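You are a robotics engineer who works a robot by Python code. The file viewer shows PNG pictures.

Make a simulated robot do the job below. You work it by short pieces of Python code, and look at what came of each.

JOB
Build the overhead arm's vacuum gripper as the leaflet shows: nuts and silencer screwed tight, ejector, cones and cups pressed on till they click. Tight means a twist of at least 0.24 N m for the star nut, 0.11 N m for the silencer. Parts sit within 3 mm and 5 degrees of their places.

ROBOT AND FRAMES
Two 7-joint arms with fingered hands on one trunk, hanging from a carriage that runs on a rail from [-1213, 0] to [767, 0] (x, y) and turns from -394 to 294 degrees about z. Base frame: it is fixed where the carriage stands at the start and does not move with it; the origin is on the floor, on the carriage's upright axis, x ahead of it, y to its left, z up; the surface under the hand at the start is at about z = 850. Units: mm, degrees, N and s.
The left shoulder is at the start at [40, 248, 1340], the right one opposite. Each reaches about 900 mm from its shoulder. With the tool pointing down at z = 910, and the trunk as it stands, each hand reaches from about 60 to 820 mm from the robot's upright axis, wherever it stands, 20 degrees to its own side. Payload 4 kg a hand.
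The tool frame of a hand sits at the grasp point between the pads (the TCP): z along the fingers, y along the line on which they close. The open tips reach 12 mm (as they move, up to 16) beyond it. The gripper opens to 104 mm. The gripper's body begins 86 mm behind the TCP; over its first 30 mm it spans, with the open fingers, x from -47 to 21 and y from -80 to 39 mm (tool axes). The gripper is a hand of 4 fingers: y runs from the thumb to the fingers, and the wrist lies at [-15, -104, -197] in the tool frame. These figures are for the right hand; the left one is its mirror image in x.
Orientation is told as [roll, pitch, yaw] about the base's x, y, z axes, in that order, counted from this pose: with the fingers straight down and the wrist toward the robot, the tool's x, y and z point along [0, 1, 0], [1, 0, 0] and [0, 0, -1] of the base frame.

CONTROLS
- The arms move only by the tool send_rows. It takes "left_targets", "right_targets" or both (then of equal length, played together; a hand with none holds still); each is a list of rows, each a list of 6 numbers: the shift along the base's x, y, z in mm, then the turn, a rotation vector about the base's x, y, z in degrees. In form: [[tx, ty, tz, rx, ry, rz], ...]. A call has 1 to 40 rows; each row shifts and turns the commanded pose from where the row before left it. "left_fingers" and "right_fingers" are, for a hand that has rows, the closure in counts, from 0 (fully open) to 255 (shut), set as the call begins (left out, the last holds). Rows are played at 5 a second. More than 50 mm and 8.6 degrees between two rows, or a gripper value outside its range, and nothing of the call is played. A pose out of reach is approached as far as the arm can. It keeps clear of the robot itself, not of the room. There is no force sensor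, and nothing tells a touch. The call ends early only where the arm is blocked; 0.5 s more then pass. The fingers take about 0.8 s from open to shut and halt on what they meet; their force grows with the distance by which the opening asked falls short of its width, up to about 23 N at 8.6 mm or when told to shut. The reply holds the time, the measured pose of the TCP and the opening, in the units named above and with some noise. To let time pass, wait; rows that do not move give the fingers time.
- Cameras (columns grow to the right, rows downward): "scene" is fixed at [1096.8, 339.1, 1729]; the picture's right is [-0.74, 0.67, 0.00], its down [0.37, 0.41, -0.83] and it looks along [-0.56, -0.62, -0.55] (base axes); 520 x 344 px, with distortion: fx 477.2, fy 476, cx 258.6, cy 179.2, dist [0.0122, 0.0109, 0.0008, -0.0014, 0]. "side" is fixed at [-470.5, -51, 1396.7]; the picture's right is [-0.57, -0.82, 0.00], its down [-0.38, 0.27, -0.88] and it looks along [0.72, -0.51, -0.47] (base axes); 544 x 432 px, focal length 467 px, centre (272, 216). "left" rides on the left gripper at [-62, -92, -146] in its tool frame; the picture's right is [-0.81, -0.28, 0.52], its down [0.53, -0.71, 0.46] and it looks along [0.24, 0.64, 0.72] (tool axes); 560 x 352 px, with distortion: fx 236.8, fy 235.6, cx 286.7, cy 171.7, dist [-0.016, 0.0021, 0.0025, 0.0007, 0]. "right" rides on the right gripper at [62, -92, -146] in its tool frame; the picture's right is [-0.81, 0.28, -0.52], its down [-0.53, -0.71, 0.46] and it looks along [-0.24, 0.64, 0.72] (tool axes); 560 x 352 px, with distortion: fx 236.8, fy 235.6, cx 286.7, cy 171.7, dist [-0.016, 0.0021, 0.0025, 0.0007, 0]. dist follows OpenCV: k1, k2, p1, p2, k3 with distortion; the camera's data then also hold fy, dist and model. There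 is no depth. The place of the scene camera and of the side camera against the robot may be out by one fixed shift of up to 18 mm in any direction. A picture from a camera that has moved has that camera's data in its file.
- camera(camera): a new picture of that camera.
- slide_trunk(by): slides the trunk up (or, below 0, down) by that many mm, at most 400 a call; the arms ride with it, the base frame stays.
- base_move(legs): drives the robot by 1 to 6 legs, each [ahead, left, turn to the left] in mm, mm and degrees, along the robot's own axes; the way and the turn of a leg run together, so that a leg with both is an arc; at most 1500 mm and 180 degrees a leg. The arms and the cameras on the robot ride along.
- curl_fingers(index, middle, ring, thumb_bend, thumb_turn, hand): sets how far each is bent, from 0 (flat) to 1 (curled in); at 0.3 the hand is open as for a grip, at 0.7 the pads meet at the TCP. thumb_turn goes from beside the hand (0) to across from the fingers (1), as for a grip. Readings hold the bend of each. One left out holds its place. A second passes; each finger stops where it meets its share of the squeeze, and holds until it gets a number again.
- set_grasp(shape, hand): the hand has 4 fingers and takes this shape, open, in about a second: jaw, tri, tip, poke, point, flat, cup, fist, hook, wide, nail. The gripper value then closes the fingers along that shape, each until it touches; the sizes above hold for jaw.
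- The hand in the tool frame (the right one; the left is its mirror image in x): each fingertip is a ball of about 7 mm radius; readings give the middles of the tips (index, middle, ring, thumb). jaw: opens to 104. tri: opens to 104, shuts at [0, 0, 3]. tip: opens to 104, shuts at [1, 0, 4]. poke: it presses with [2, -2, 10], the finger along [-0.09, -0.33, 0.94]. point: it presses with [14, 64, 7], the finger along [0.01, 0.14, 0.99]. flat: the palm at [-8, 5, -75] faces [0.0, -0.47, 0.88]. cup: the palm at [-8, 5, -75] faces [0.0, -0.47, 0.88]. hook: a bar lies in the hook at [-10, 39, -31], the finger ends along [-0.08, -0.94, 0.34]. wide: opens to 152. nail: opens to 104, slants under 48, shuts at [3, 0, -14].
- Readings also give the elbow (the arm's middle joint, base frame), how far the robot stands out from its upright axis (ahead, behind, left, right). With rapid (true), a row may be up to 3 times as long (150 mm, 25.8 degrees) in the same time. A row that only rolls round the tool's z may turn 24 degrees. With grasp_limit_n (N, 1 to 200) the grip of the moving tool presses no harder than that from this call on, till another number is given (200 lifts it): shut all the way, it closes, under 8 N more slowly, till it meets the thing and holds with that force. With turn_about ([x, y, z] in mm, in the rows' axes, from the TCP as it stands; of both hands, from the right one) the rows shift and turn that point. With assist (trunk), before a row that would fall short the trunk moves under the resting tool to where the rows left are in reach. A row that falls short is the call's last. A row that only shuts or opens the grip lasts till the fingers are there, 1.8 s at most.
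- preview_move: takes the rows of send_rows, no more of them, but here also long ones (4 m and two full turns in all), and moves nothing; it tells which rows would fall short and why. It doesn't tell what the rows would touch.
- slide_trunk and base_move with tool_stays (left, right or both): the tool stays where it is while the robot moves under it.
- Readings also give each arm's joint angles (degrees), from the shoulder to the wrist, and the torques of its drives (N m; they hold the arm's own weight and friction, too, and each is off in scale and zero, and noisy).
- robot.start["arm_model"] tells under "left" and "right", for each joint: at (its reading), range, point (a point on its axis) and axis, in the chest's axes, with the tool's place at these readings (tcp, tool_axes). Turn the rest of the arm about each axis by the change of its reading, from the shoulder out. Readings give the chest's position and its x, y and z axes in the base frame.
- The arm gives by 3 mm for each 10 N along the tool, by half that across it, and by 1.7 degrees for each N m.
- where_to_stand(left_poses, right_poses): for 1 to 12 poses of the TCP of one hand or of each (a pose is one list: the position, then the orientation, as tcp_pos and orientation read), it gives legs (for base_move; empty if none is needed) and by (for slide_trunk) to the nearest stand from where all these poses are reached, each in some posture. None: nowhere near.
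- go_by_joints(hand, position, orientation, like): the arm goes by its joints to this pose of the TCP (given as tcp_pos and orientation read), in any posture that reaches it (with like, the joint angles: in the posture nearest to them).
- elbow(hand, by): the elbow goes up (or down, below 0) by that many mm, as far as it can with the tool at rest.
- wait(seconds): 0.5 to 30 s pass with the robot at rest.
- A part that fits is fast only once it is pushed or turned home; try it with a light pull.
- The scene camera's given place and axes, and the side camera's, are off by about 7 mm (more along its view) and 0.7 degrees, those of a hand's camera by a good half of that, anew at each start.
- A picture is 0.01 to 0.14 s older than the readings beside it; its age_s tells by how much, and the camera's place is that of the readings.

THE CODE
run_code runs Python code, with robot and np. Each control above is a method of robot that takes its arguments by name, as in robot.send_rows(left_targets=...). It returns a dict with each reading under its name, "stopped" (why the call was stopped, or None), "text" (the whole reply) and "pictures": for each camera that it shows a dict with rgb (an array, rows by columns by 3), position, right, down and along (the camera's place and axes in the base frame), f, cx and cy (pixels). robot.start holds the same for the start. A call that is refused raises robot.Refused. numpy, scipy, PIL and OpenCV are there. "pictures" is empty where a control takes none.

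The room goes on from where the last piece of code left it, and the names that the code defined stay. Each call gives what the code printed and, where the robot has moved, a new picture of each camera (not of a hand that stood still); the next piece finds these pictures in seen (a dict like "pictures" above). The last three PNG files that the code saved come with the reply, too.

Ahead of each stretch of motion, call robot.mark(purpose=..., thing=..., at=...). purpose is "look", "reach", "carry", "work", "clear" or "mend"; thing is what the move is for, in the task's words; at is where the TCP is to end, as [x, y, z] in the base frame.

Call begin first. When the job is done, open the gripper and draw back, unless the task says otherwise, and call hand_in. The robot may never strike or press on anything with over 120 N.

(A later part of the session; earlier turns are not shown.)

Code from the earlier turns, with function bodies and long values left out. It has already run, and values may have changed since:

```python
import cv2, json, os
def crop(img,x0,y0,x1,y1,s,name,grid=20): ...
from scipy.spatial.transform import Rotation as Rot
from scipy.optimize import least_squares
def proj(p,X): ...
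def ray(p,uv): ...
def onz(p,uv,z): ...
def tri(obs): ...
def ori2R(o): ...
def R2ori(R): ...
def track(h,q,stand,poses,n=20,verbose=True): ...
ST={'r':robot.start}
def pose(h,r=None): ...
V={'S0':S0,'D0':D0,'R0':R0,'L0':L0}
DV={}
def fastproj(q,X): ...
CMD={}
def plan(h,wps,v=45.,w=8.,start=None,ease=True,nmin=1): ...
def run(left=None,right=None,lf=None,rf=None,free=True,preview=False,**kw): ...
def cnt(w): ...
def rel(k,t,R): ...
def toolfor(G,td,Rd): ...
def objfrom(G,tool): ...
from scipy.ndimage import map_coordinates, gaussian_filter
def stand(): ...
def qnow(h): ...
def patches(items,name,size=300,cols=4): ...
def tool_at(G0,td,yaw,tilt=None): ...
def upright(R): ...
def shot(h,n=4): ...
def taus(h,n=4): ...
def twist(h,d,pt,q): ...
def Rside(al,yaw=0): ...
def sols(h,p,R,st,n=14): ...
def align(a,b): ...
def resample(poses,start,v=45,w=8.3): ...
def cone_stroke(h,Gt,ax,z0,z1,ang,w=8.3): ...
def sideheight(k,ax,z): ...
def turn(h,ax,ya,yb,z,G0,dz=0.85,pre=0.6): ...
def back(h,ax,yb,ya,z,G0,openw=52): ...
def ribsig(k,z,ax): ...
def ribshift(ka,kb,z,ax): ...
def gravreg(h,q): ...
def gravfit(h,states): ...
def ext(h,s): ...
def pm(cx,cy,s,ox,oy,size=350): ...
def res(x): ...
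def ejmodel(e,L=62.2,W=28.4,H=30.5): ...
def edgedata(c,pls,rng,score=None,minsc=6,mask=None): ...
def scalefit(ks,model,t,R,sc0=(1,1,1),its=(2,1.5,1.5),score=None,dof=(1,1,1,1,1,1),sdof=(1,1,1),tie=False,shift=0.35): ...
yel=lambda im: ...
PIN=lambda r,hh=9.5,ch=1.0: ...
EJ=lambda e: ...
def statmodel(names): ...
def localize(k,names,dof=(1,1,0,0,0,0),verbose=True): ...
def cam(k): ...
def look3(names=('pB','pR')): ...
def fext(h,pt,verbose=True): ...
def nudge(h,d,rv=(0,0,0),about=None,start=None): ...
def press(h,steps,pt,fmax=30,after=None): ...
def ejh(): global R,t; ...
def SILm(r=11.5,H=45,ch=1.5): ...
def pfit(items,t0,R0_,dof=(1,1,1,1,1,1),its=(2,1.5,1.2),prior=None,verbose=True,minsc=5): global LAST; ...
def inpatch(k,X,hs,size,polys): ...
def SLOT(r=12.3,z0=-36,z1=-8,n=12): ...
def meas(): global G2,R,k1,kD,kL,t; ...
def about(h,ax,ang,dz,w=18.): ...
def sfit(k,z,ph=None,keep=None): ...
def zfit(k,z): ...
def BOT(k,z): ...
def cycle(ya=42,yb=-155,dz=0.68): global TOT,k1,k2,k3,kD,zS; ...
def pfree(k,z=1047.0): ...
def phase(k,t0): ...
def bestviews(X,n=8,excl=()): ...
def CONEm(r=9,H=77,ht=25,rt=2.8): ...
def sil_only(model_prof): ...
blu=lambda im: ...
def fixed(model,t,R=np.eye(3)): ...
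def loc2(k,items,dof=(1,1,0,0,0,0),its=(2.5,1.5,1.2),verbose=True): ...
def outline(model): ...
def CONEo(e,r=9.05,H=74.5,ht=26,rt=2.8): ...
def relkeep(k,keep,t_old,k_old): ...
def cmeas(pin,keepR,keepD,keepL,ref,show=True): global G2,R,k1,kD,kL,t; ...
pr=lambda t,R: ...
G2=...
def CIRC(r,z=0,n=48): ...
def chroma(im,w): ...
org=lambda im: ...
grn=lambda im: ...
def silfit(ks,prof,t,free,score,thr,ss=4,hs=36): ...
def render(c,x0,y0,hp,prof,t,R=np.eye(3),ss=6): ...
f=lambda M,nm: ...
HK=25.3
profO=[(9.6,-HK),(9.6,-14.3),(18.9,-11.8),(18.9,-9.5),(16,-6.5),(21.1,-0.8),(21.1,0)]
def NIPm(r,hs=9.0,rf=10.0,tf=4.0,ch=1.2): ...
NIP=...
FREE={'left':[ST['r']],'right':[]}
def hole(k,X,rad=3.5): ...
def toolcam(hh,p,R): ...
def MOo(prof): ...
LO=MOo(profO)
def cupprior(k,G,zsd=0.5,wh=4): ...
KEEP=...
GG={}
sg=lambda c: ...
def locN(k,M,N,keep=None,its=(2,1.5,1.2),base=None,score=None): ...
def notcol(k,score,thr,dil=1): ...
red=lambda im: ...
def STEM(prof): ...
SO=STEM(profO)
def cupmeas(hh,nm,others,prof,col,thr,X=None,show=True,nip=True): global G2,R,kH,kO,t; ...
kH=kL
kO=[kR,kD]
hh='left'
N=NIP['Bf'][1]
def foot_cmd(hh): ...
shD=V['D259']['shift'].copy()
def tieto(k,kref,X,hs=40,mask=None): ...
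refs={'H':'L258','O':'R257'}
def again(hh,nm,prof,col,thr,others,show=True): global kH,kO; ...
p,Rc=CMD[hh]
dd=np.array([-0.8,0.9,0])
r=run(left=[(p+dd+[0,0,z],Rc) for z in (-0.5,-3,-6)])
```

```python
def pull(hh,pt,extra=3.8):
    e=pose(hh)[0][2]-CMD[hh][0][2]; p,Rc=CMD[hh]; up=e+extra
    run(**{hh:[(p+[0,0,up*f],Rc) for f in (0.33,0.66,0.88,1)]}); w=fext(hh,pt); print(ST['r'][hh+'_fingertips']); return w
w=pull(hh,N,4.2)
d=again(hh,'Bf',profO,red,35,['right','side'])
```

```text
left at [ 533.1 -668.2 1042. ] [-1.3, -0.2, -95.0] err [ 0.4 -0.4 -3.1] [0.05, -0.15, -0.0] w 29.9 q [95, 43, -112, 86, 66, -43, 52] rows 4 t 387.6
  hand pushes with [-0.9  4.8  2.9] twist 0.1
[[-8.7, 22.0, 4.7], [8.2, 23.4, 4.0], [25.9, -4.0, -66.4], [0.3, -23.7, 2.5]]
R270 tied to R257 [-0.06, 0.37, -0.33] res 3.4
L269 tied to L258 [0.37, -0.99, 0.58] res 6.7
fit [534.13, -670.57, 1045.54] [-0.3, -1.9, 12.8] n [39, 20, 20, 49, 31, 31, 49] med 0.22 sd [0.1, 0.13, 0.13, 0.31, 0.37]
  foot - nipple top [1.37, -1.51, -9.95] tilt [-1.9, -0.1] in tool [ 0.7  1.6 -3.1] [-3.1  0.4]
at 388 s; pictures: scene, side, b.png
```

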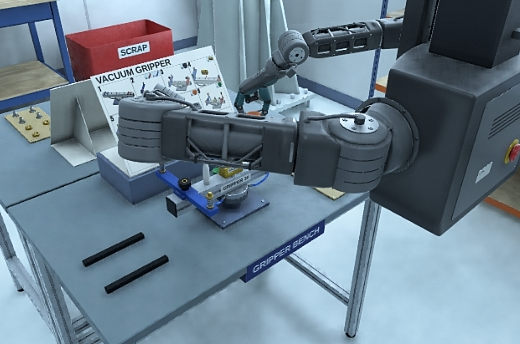

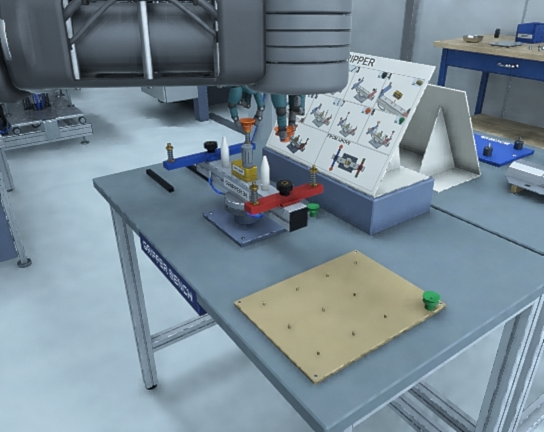

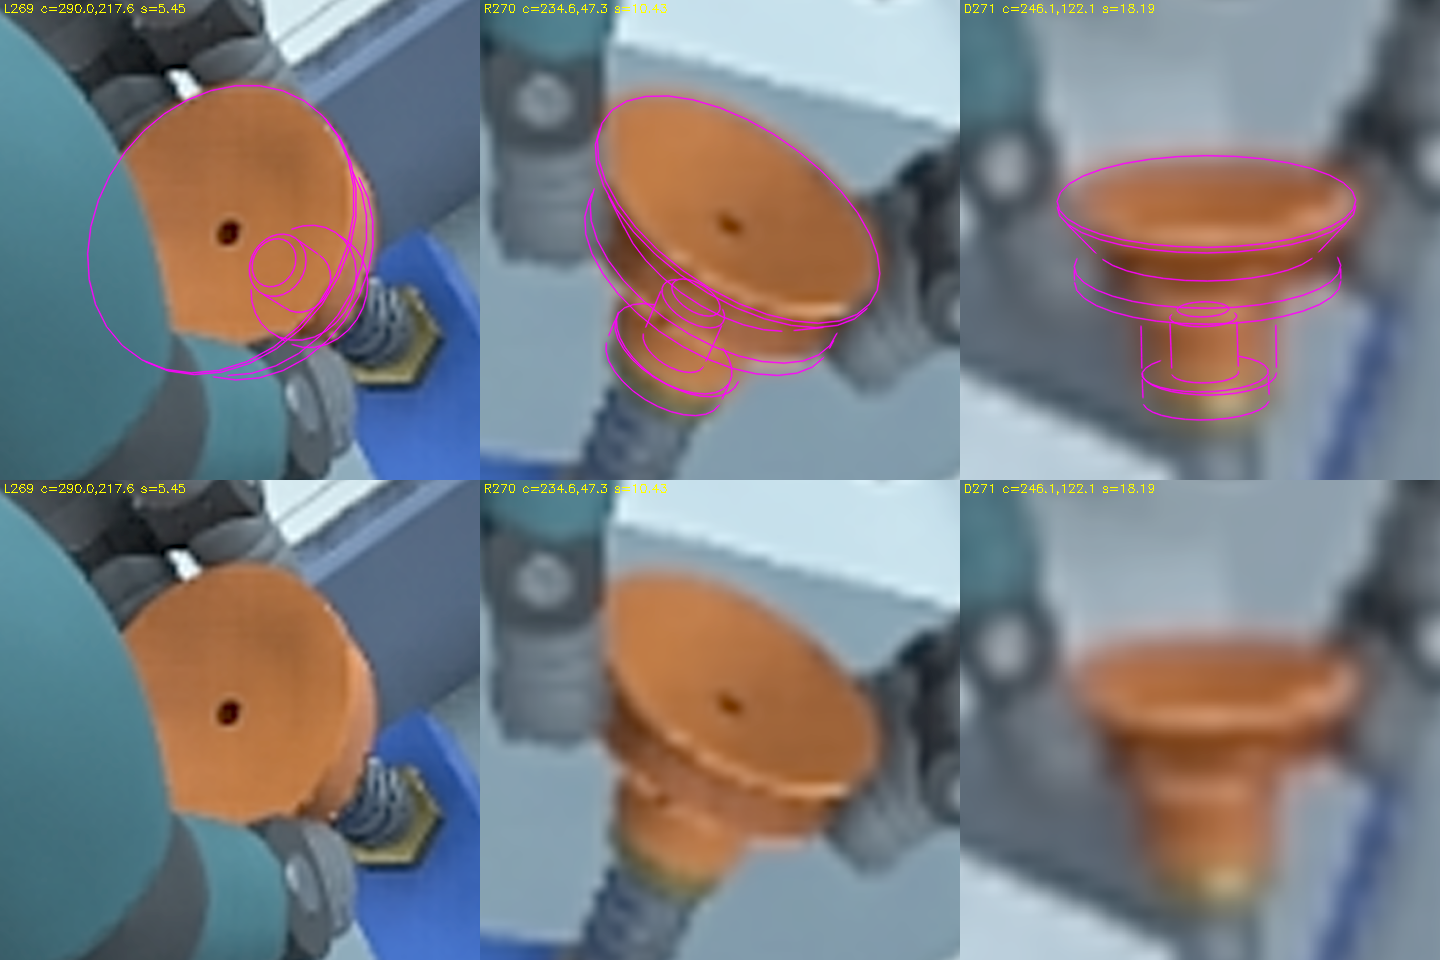

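```python
for p,y in (([730,-540,1085],-150),([720,-560,1100],-150),([720,-560,1100],-135)):
    c=toolcam('left',p,ori2R([0,0,y])); print(p,y,proj(c,NIP['Bn'][1])[0].round(),'dist',np.linalg.norm(c['position']-NIP['Bn'][1]).round())
track('left',qnow('left'),stand(),[([540,-665,1085],[0,0,-97]),([640,-620,1100],[0,0,-125]),([725,-555,1095],[0,0,-145])])
pt,Rt=tool_at(GG['right'][0],NIP['Bn'][1]+[0,0,HK+16],-58)
track('right',qnow('right'),stand(),[([400,-520,1108],[0,0,-50]),(pt+[0,0,25],Rt),(pt,Rt),(pt-[0,0,40],Rt)])
p,Rc=CMD['left']; p0=p+[0,-0.3,-2.8]
robot.mark(purpose='clear',thing='orange cup',at=[725,-555,1095])
ps=[(p0,Rc),(p0,Rc),(p0+[0.2,0,8],Rc)]; ps+=plan('left',[([540,-666,1085],[0,0,-97]),([640,-620,1100],[0,0,-122]),([725,-555,1095],[0,0,-145])],v=36,start=ps[-1])
r=run(left=ps,lf=cnt(60)); FREE['left'].append(r)
kR=shot('right',8); kD=shot('side',10); V[kD]['shift']=shD.copy(); tieto(kR,'R257',N-[0,0,30],hs=15); kCup1=(kR,kD)
t,R=pfit([(k,m,'edge',None,None) for k in (kR,kD) for m in (CIRC(21.1),SO)],np.array([534,-670,1045.5]),np.eye(3),dof=(1,1,1,1,1,0),its=(1.5,1.2))
patches([(k,N+[0,0,0],40,[]) for k in (kR,kD)],'b.png',size=480,cols=2)
```

```text
[730, -540, 1085] -150 [413.  60.] dist 319.0
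[720, -560, 1100] -150 [436.  70.] dist 322.0
[720, -560, 1100] -135 [496.  81.] dist 302.0
[540, -665, 1085] [  0.   0. -97.] err 0.0 [ 63.  43. -61.  88.  51. -67.  32.] elbow [ 754.  -267.  1237.3]
[640, -620, 1100] [   0.    0. -125.] err 0.0 [ 56.  56. -48.  87.  80. -65. -16.] elbow [ 807.7 -207.7 1243.3]
[725, -555, 1095] [   0.    0. -145.] err 0.0 [ 44.  64. -35.  83.  98. -75. -49.] elbow [ 834.5 -158.2 1243.8]
[400, -520, 1108] [  0.   0. -50.] err 0.0 [ 73.  18. -77.  98.  52. -71.  41.] elbow [ -13.6 -351.8 1253. ]
[ 531.  -449.5 1092.7] [  0.   0. -58.] err 0.0 [ 76.  -4. -85.  89.  44. -77.  63.] elbow [ 111.2 -355.8 1265.7]
[ 531.  -449.5 1067.7] [  0.   0. -58.] err 0.0 [ 72.  -4. -85.  88.  40. -77.  62.] elbow [ 111.3 -349.6 1243. ]
[ 531.  -449.5 1027.7] [  0.   0. -58.] err 0.0 [ 64.  -5. -84.  86.  33. -76.  59.] elbow [ 112.5 -333.9 1202.9]
left at [ 723.6 -553.  1095. ] [0.1, -0.2, -144.8] err [-1.4  2.   0. ] [-0.2, 0.11, 0.2] w 60.3 q [88, 73, -95, 84, 120, -58, -55] rows 12 t 390.6
R272 tied to R257 [0.23, 0.38, 0.0] res 3.3
fit [536.52, -671.46, 1044.81] [-0.9, -1.6, 0.0] n [49, 19, 49, 30] med 0.17 sd [0.5, 0.34, 0.31, 0.35, 0.3]
at 391 s; pictures: scene, left, side, b.png
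```

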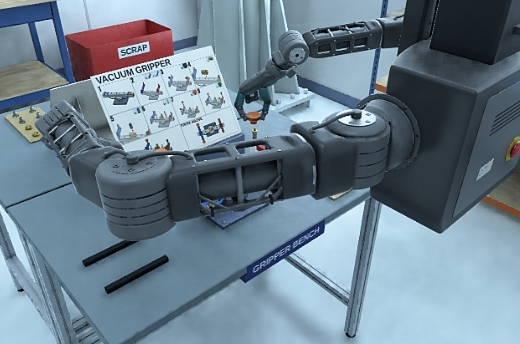

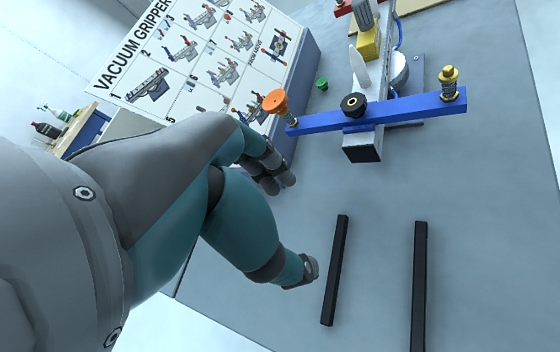

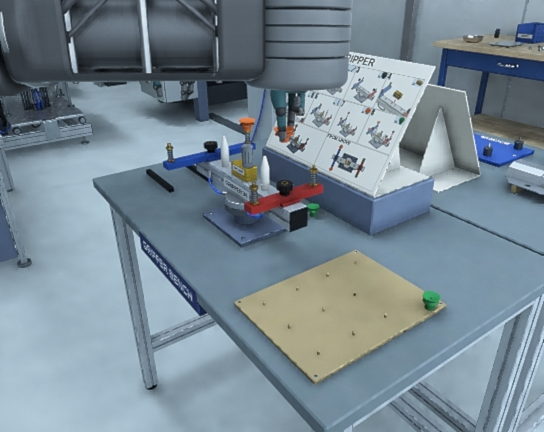

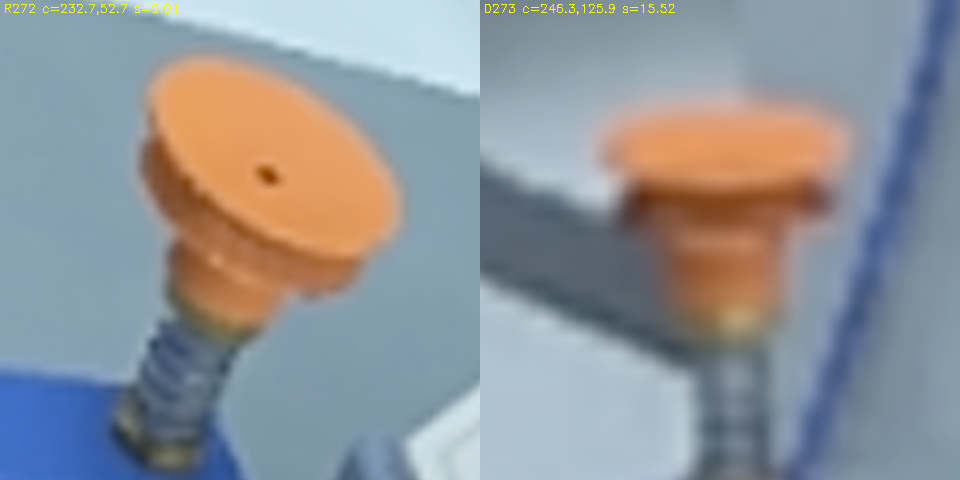

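```python
hh='right'; N=NIP['Bn'][1]; G=GG[hh]
t,R=pfit([(kR,LO,'edge',KEEP[hh],None)],*objfrom(G,cam(kR)['tool']),dof=(1,1,1,1,1,0),prior=cupprior(kR,G),its=(2,1.5,1.2)); GG[hh]=rel(kR,t,R); print(GG[hh][0],np.degrees(GG[hh][1][:2,2]))
pt,Rt=toolfor(GG[hh],N+[0,0,HK+16],upright(ori2R([0,0,-58])@GG[hh][1])); print(pt,R2ori(Rt))
robot.mark(purpose='carry',thing='orange cup',at=pt.tolist())
r=run(right=plan(hh,[([400,-520,1108],[0,0,-50]),(pt+[-12,-6,28],Rt),(pt,Rt)],v=40)); print(r['right_fingertips']); fext(hh,N)
kH=shot('right',8); kO=[shot('left',8),shot('side',10)]
d=cupmeas(hh,'Bn',kO,profO,red,35)
```

```text
fit [265.64, -591.45, 1103.51] [-0.9, 0.5, 40.0] n [40] med 0.06 sd [0.09, 0.2, 0.29, 0.42, 0.68]
[ 0.   1.  -3.8] [ 0.8 -0.9]
[ 531.3 -449.3 1067.5] [  0.8   0.9 -58. ]
right at [ 529.9 -450.3 1068.4] [1.1, 0.8, -58.0] err [-1.4 -1.   0.9] [0.03, -0.3, -0.01] w 29.6 q [81, -4, -93, 87, 48, -70, 68] rows 10 t 393.2
[[9.2, 22.1, 4.1], [-9.1, 21.9, 3.8], [-25.0, -4.8, -65.2], [-0.5, -23.6, 3.0]]
  hand pushes with [0.2 0.1 0.3] twist 0.02
R274 shift [0.88, 1.62, -0.93] n 49
L275 shift [0.09, 0.4, -0.1] n 122
D276 shift [0.29, -0.0, -0.61] n 106
fit [531.71, -449.07, 1071.67] [0.7, -1.5, 27.2] n [41, 22, 22, 45, 30, 30, 38] med 0.24 sd [0.06, 0.06, 0.07, 0.24, 0.29]
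  foot - nipple top [0.37, 1.71, 16.38] tilt [-1.0, -1.3] in tool [ 0.4  0.7 -4.5] [-0.5 -0.3]
at 393 s; pictures: scene, right, side, b.png
```

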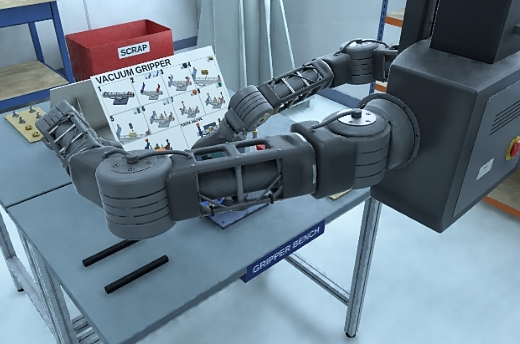

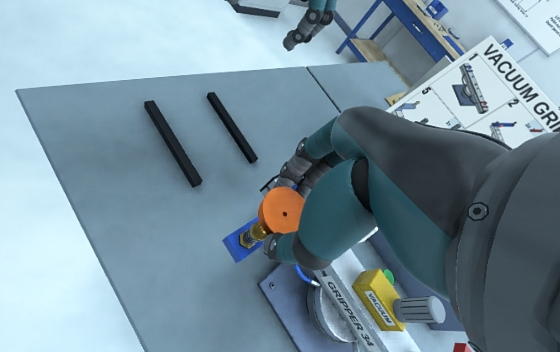

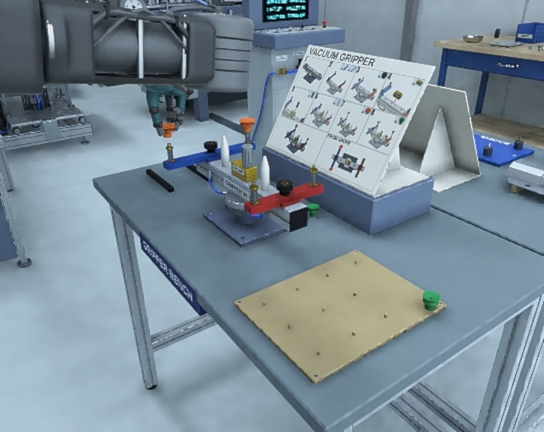

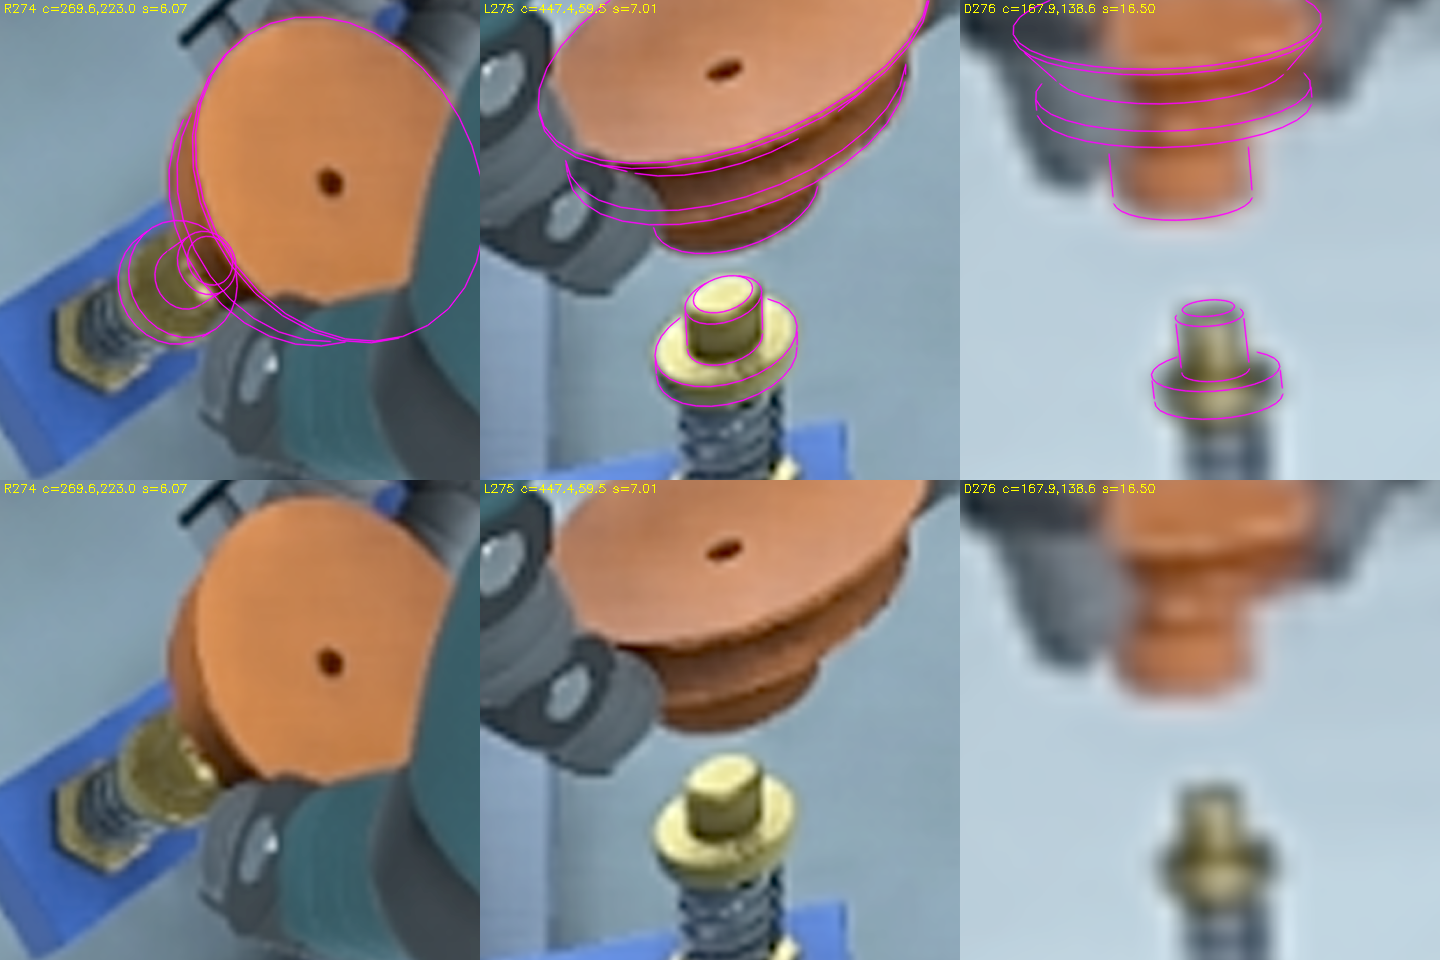

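```python
GG[hh]=G2; refs={'H':kH,'O':kO[0]}; shD=V[kO[1]]['shift'].copy()
rv=0.6*np.degrees(Rot.from_matrix(upright(R)@R.T).as_rotvec())
tgt=nudge(hh,[-d[0],-d[1],2.8-d[2]],rv,about=foot_cmd(hh))
robot.mark(purpose='carry',thing='orange cup',at=(tgt[0]+[0,0,-12]).tolist())
r=run(right=plan(hh,[tgt],v=5,w=1.5,nmin=3)); fext(hh,N)
d=again(hh,'Bn',profO,red,35,['left','side']); GG[hh]=G2
if np.linalg.norm(d[:2])<1.8:
    p,Rc=CMD[hh]; dd=np.r_[-d[:2]*0.9,0]; dz=-4-d[2]
    r=run(right=[(p+dd+[0,0,z],Rc) for z in (-0.5,dz/2,dz)]); w=fext(hh,N); print(r['right_fingertips'])
    d=again(hh,'Bn',profO,red,35,['left','side'])
```

```text
right at [ 529.9 -451.5 1054.8] [0.2, 0.5, -58.1] err [-1.2 -0.8  0.8] [0.07, -0.32, -0.1] w 29.6 q [77, -4, -92, 87, 44, -71, 66] rows 5 t 394.4
  hand pushes with [ 0.2  0.2 -0.3] twist 0.01
L278 tied to L275 [0.13, 0.43, -0.14] res 1.7
R277 tied to R274 [0.29, 1.74, -0.98] res 4.1
fit [531.58, -450.09, 1058.32] [0.3, -0.1, 27.1] n [41, 18, 18, 45, 31, 31, 38] med 0.21 sd [0.06, 0.06, 0.06, 0.21, 0.23]
  foot - nipple top [-0.23, 0.26, 3.02] tilt [0.0, -0.3] in tool [ 0.5  0.7 -4.7] [ 0.  -0.3]
right at [ 531.7 -452.2 1048.2] [0.2, 0.5, -58.1] err [ 0.4 -1.2  1.3] [0.07, -0.32, -0.1] w 29.7 q [76, -4, -92, 86, 43, -71, 66] rows 3 t 395.2
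  hand pushes with [ 0.9 -0.1 -0.5] twist -0.0
[[8.4, 21.9, 4.5], [-8.8, 21.2, 4.4], [-25.0, -4.8, -65.2], [1.4, -25.1, 3.0]]
L281 tied to L275 [0.08, 0.4, -0.09] res 2.0
R280 tied to R274 [-0.27, 1.84, -1.03] res 5.0
fit [531.72, -450.16, 1051.14] [0.1, -0.3, 27.1] n [43, 18, 18, 43, 31, 31, 38] med 0.26 sd [0.06, 0.05, 0.07, 0.23, 0.26]
  foot - nipple top [0.01, 0.16, -4.16] tilt [-0.2, -0.3] in tool [ 0.5  1.  -3.9] [-0.2 -0.4]
at 395 s; pictures: scene, right, side, b.png
```

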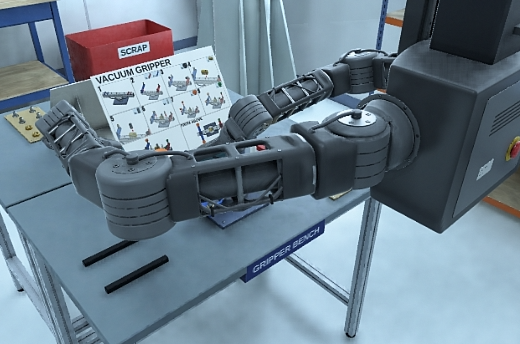

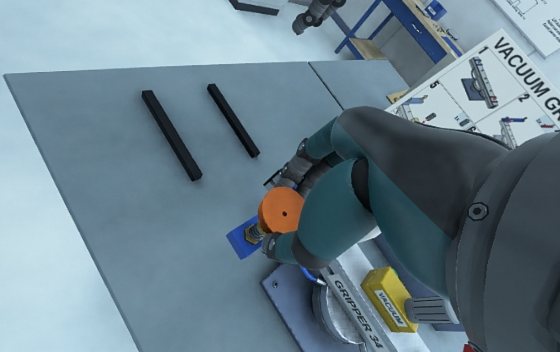

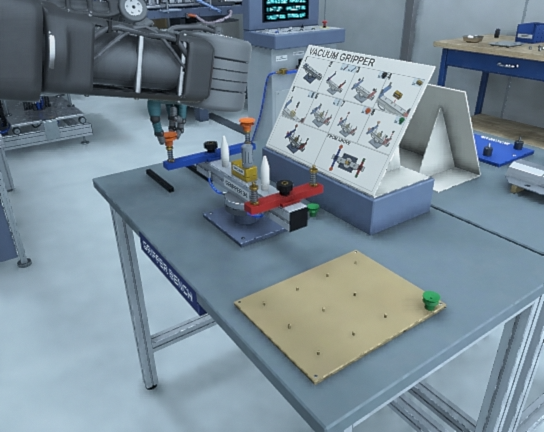

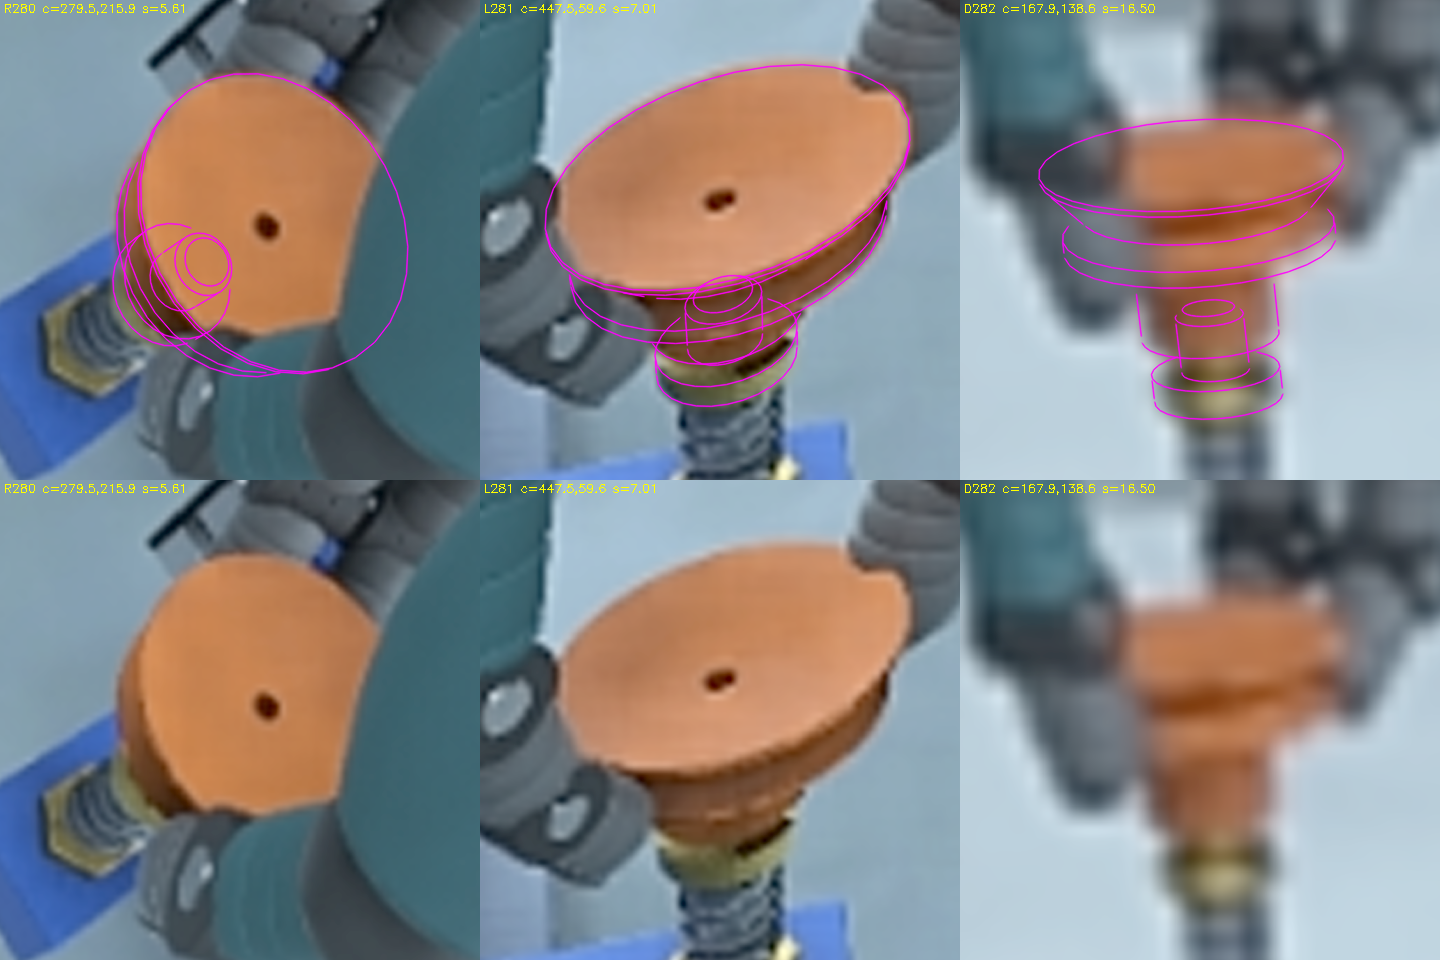

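```python
robot.mark(purpose='work',thing='orange cup',at=(CMD[hh][0]+[0,0,-5]).tolist())
press(hh,[6,4.5,4,3],N,fmax=14)
d=again(hh,'Bn',profO,red,35,['left','side'],show=False)
if d[2]<-8.5:
    w=pull(hh,N,4.2)
d=again(hh,'Bn',profO,red,35,['left','side'])
```

```text
right at [ 531.8 -451.5 1042.6] [0.2, 0.4, -58.1] err [ 0.5 -0.5  1.7] [-0.01, -0.37, -0.1] w 29.7 q [76, -4, -93, 86, 43, -70, 67] rows 2 t 396.1
  hand pushes with [ 1.9 -0.4 -3.7] twist 0.08
  tips [[8.4, 21.9, 4.5], [-8.8, 21.2, 4.4], [-25.0, -4.8, -65.2], [1.4, -25.1, 3.0]]
right at [ 529.7 -452.1 1042.3] [0.2, 0.3, -58.0] err [-1.6 -1.1  5.9] [-0.1, -0.42, 0.0] w 30.2 q [76, -4, -93, 86, 43, -70, 67] rows 2 t 396.7
  hand pushes with [  3.7  -1.4 -11. ] twist 0.14
  tips [[7.9, 22.2, 3.6], [-8.5, 21.2, 3.3], [-25.0, -4.8, -65.2], [1.4, -25.1, 3.0]]
right at [ 531.3 -450.4 1041.6] [0.4, 0.3, -58.0] err [-0.   0.6  9.2] [0.01, -0.59, 0.0] w 30.6 q [76, -4, -93, 86, 42, -70, 67] rows 2 t 397.5
  hand pushes with [  3.7  -1.5 -17.5] twist 0.13
  tips [[7.8, 21.1, 2.2], [-8.9, 20.6, 3.1], [-25.0, -4.8, -65.2], [1.4, -25.1, 3.0]]
L284 tied to L275 [0.13, 0.73, -0.14] res 4.2
R283 tied to R274 [-0.03, 0.29, -0.18] res 6.3
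fit [531.22, -450.23, 1046.86] [-0.5, -0.8, 27.2] n [40, 16, 16, 46, 22, 22, 44] med 0.3 sd [0.06, 0.07, 0.08, 0.27, 0.32]
  foot - nipple top [-0.18, -0.06, -8.44] tilt [-0.9, 0.1] in tool [ 0.1 -0.2 -5.6] [-0.4 -0.9]
L287 tied to L275 [0.13, 0.73, -0.14] res 4.2
R286 tied to R274 [-0.03, 0.29, -0.17] res 6.3
fit [531.22, -450.22, 1046.87] [-0.5, -0.8, 27.2] n [40, 16, 16, 46, 22, 22, 45] med 0.3 sd [0.06, 0.07, 0.09, 0.28, 0.33]
  foot - nipple top [-0.16, -0.04, -8.42] tilt [-1.0, 0.0] in tool [ 0.1 -0.2 -5.6] [-0.4 -0.9]
at 398 s; pictures: scene, right, side, b.png
```

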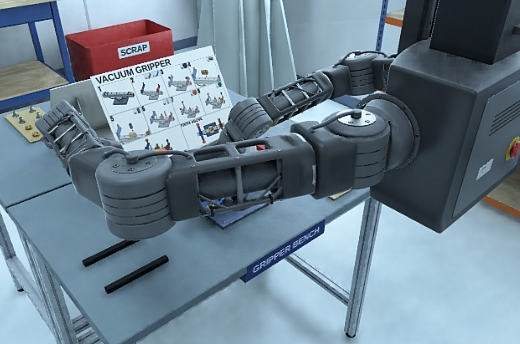

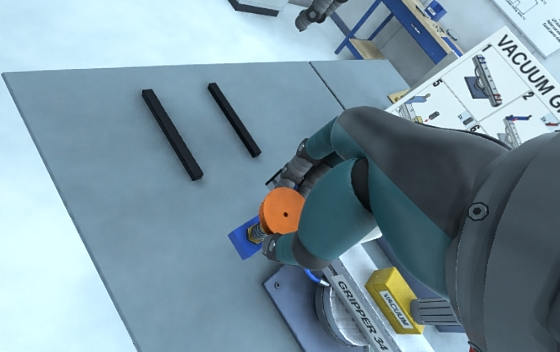

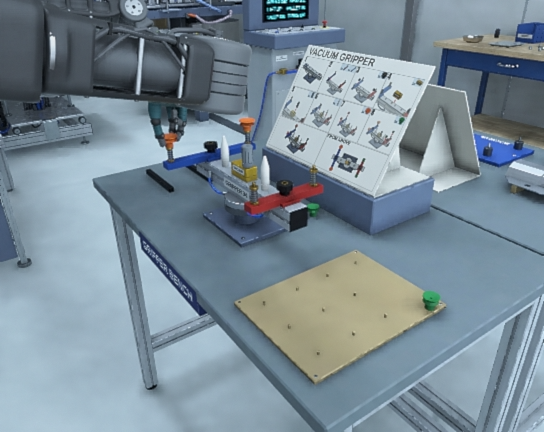

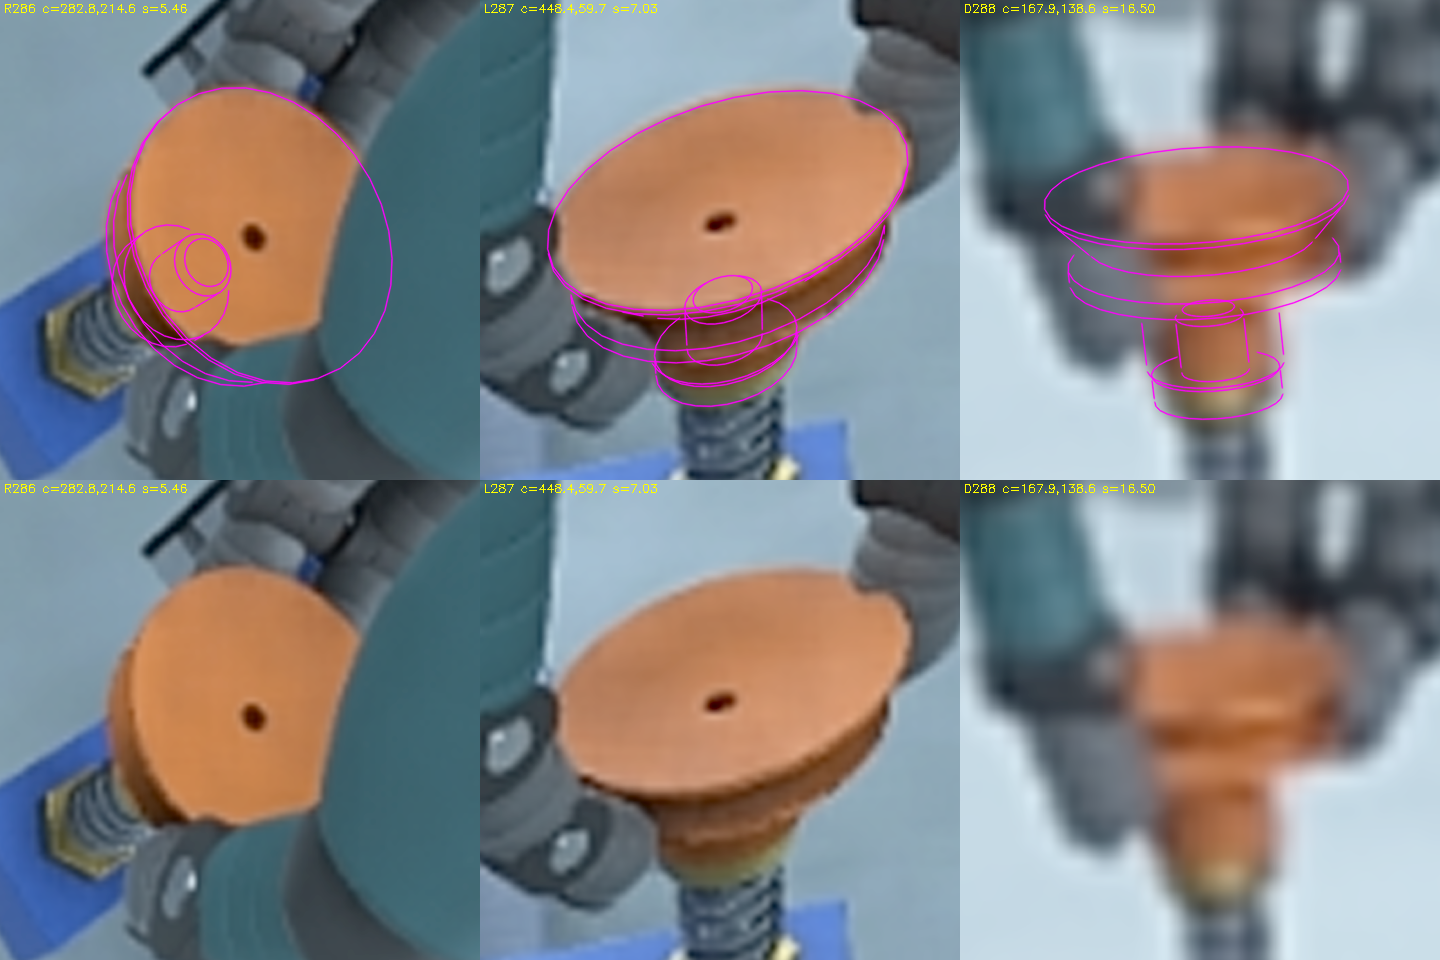

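```python
w=pull(hh,N,4.5)
d=again(hh,'Bn',profO,red,35,['left','side'])
```

```text
right at [ 531.2 -451.4 1043.2] [-0.1, 0.7, -58.2] err [-0.1 -0.4 -2.9] [0.08, 0.04, -0.19] w 30.1 q [76, -5, -92, 86, 43, -71, 66] rows 4 t 398.8
  hand pushes with [1.2 2.1 6.5] twist 0.06
[[8.1, 21.9, 3.4], [-9.4, 21.7, 2.9], [-25.0, -4.8, -65.2], [1.4, -25.1, 3.0]]
L290 tied to L275 [-0.16, 0.33, 0.14] res 4.2
R289 tied to R274 [0.28, 1.09, -0.62] res 5.9
fit [531.3, -450.28, 1046.88] [-0.3, -0.7, 26.9] n [40, 16, 16, 42, 22, 22, 38] med 0.23 sd [0.05, 0.06, 0.08, 0.25, 0.28]
  foot - nipple top [-0.2, -0.05, -8.42] tilt [-0.7, -0.1] in tool [ 0.6  0.5 -4.4] [-0.7 -1. ]
at 399 s; pictures: scene, side, b.png
```

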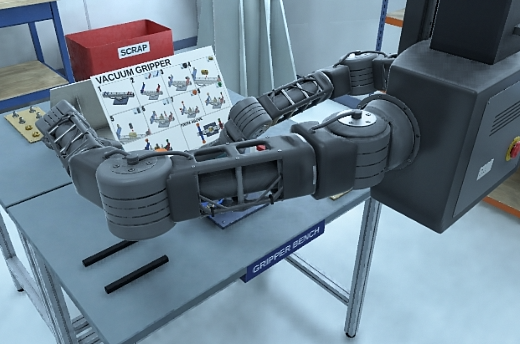

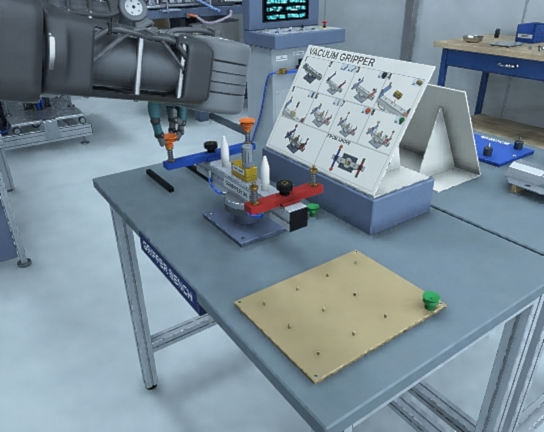

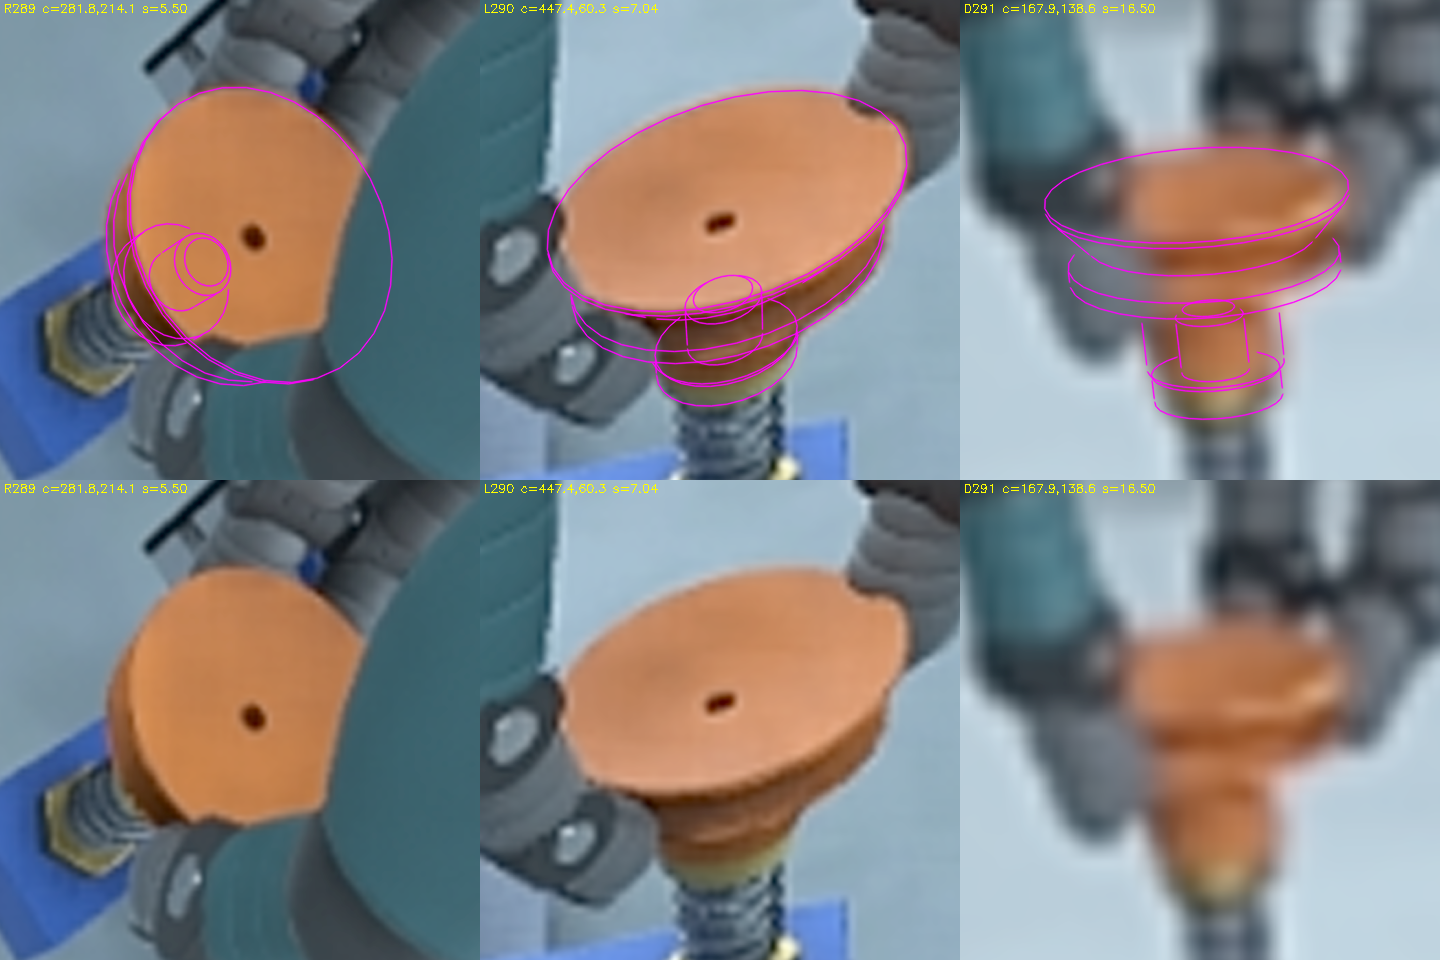

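```python
kD=kO[1]; kL=kO[0]
crop(V[kD]['rgb'],240,35,480,245,5,'a.png')
crop(V['R246']['rgb'],0,0,330,140,4,'b.png')
crop(V['R257']['rgb'],200,0,440,310,4,'c.png')
```

```text
at 399 s; pictures: a.png, b.png, c.png
```

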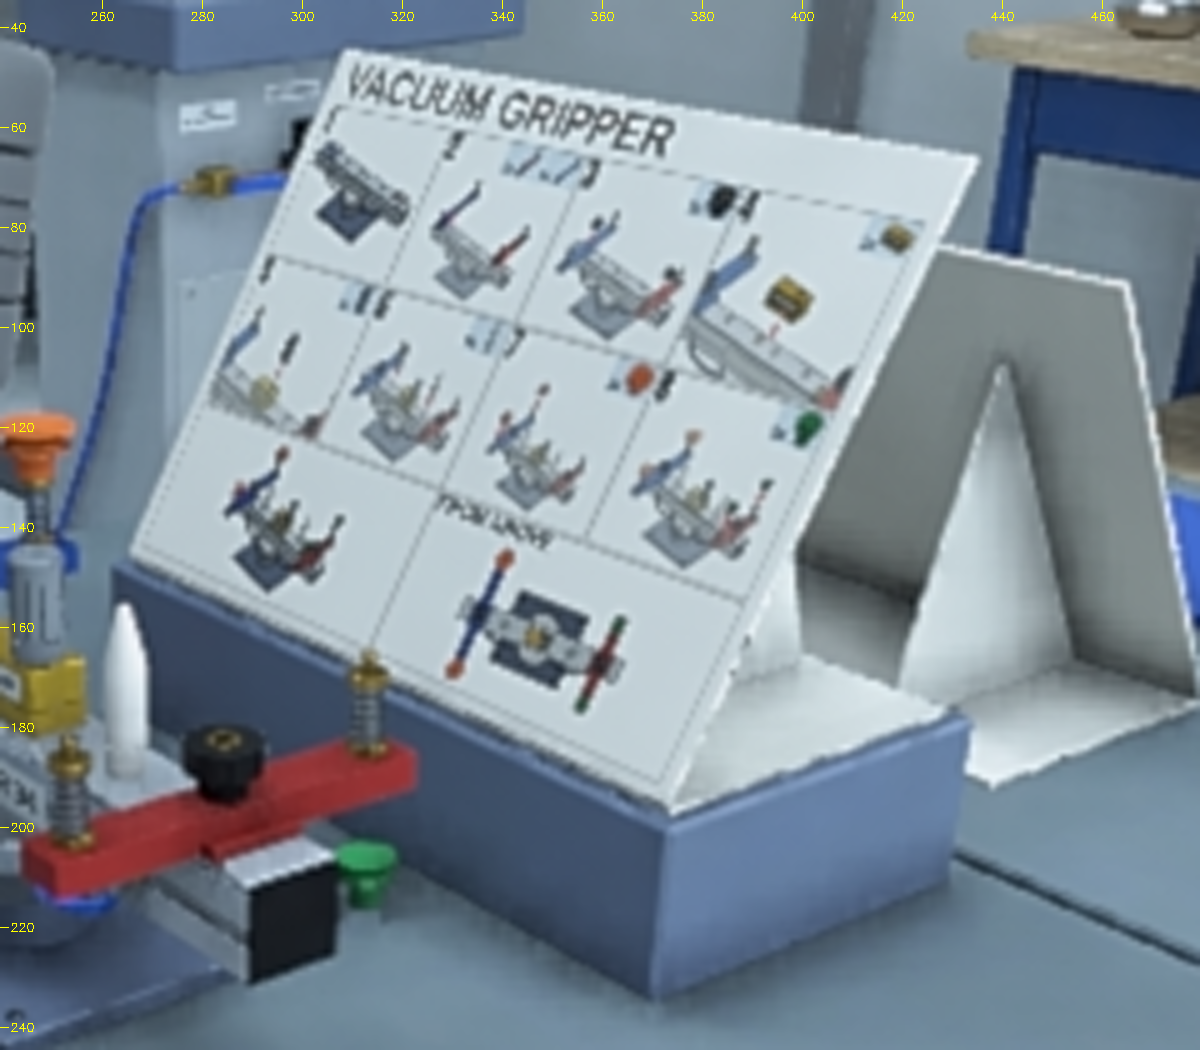

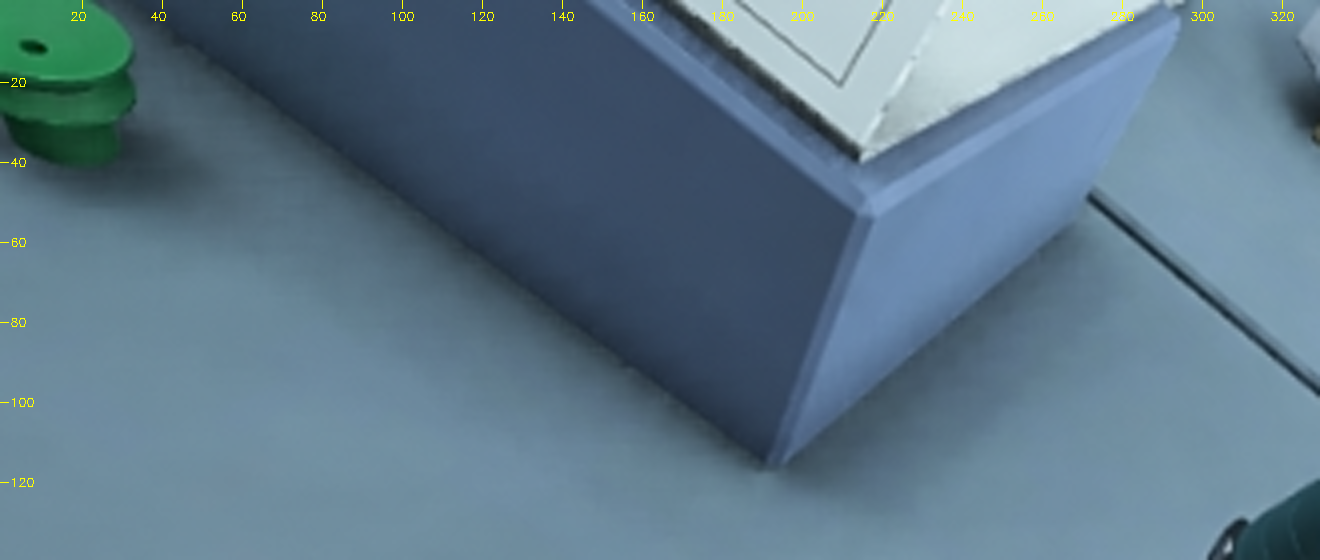

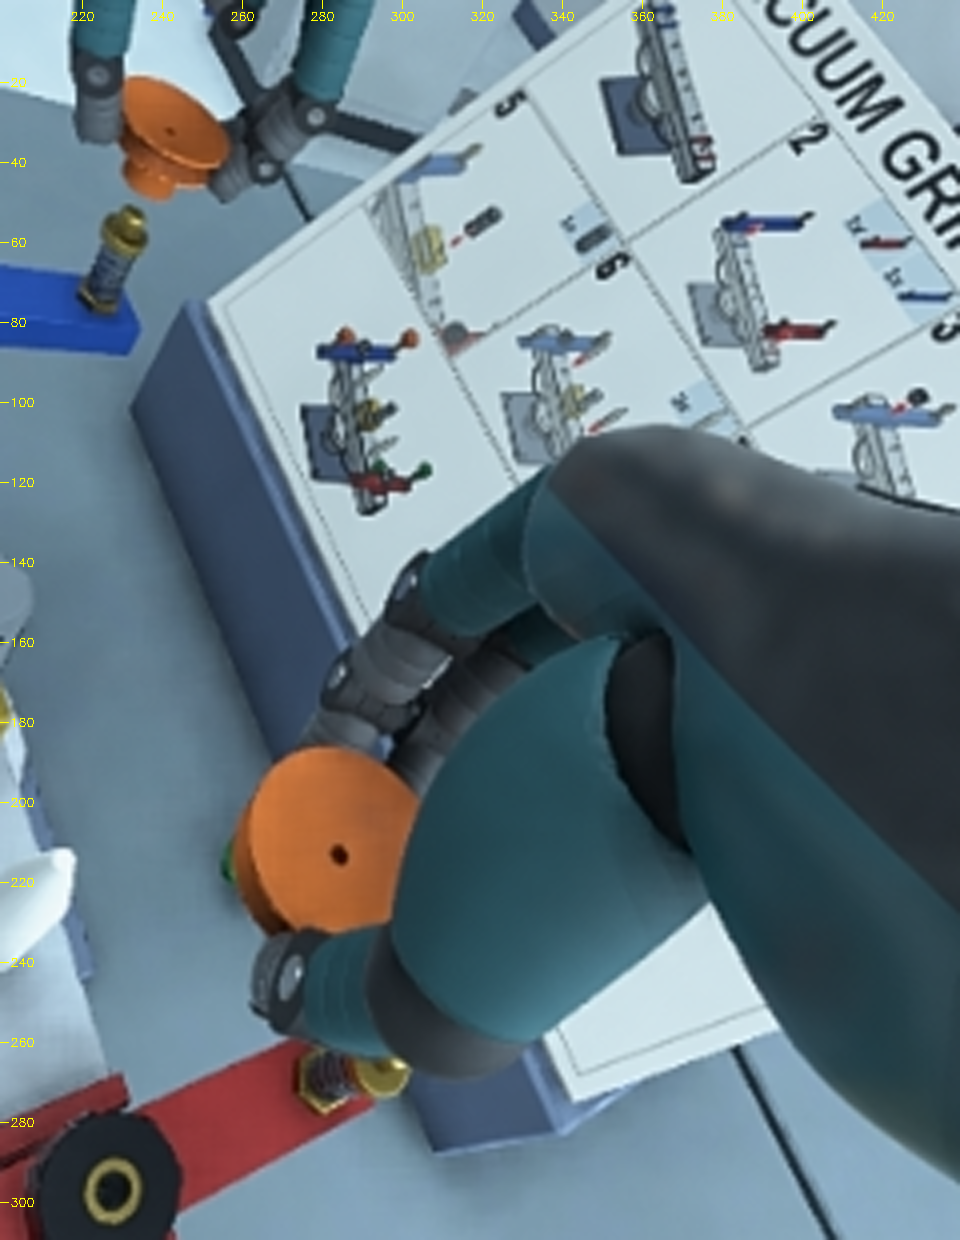

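```python
cD=cam(kD); c246=cam('R246'); c257=cam('R257')
px=lambda x,y,x0,y0,s:np.array([x0+x/s-0.5,y0+y/s-0.5])
print('near bottom',tri([(cD,px(655,998,240,35,5)),(c246,px(775,467,0,0,4)),(c257,px(435,1152,200,0,4))]))
print('near top',tri([(cD,px(665,825,240,35,5)),(c246,px(868,205,0,0,4)),(c257,px(562,1130,200,0,4))]))
print('leaf corner',tri([(cD,px(672,808,240,35,5)),(c246,px(862,155,0,0,4)),(c257,px(575,1100,200,0,4))]))
print('far leaf corner',tri([(cD,px(132,553,240,35,5)),(c257,px(208,298,200,0,4))]))
print('far bottom',onz(c257,px(132,410,200,0,4),850.4))
def onx(c,uv,x):
    o,v=ray(c,uv); return o+v*(x-o[0])/v[0]
print('leaf top near',onx(cD,px(980,158,240,35,5),172))
```

```text
near bottom (array([ 158.8, -757.1,  852. ]), [[-0.1, 0.3], [0.1, -1.0], [-0.1, 0.3]])
near top (array([ 159.6, -755. ,  940.3]), [[0.6, -0.1], [-0.8, -1.3], [-0.6, 0.4]])
leaf corner (array([ 167.2, -765.7,  942.5]), [[0.2, -0.0], [0.9, -1.0], [-0.9, 0.1]])
far leaf corner (array([ 594.3, -768.3,  941.3]), [[-0.1, 0.0], [0.2, 0.0]])
far bottom [ 595.1 -758.4  850.4]
leaf top near [ 172.  -921.2 1202.5]
at 399 s; pictures: none, as the robot has not moved
```

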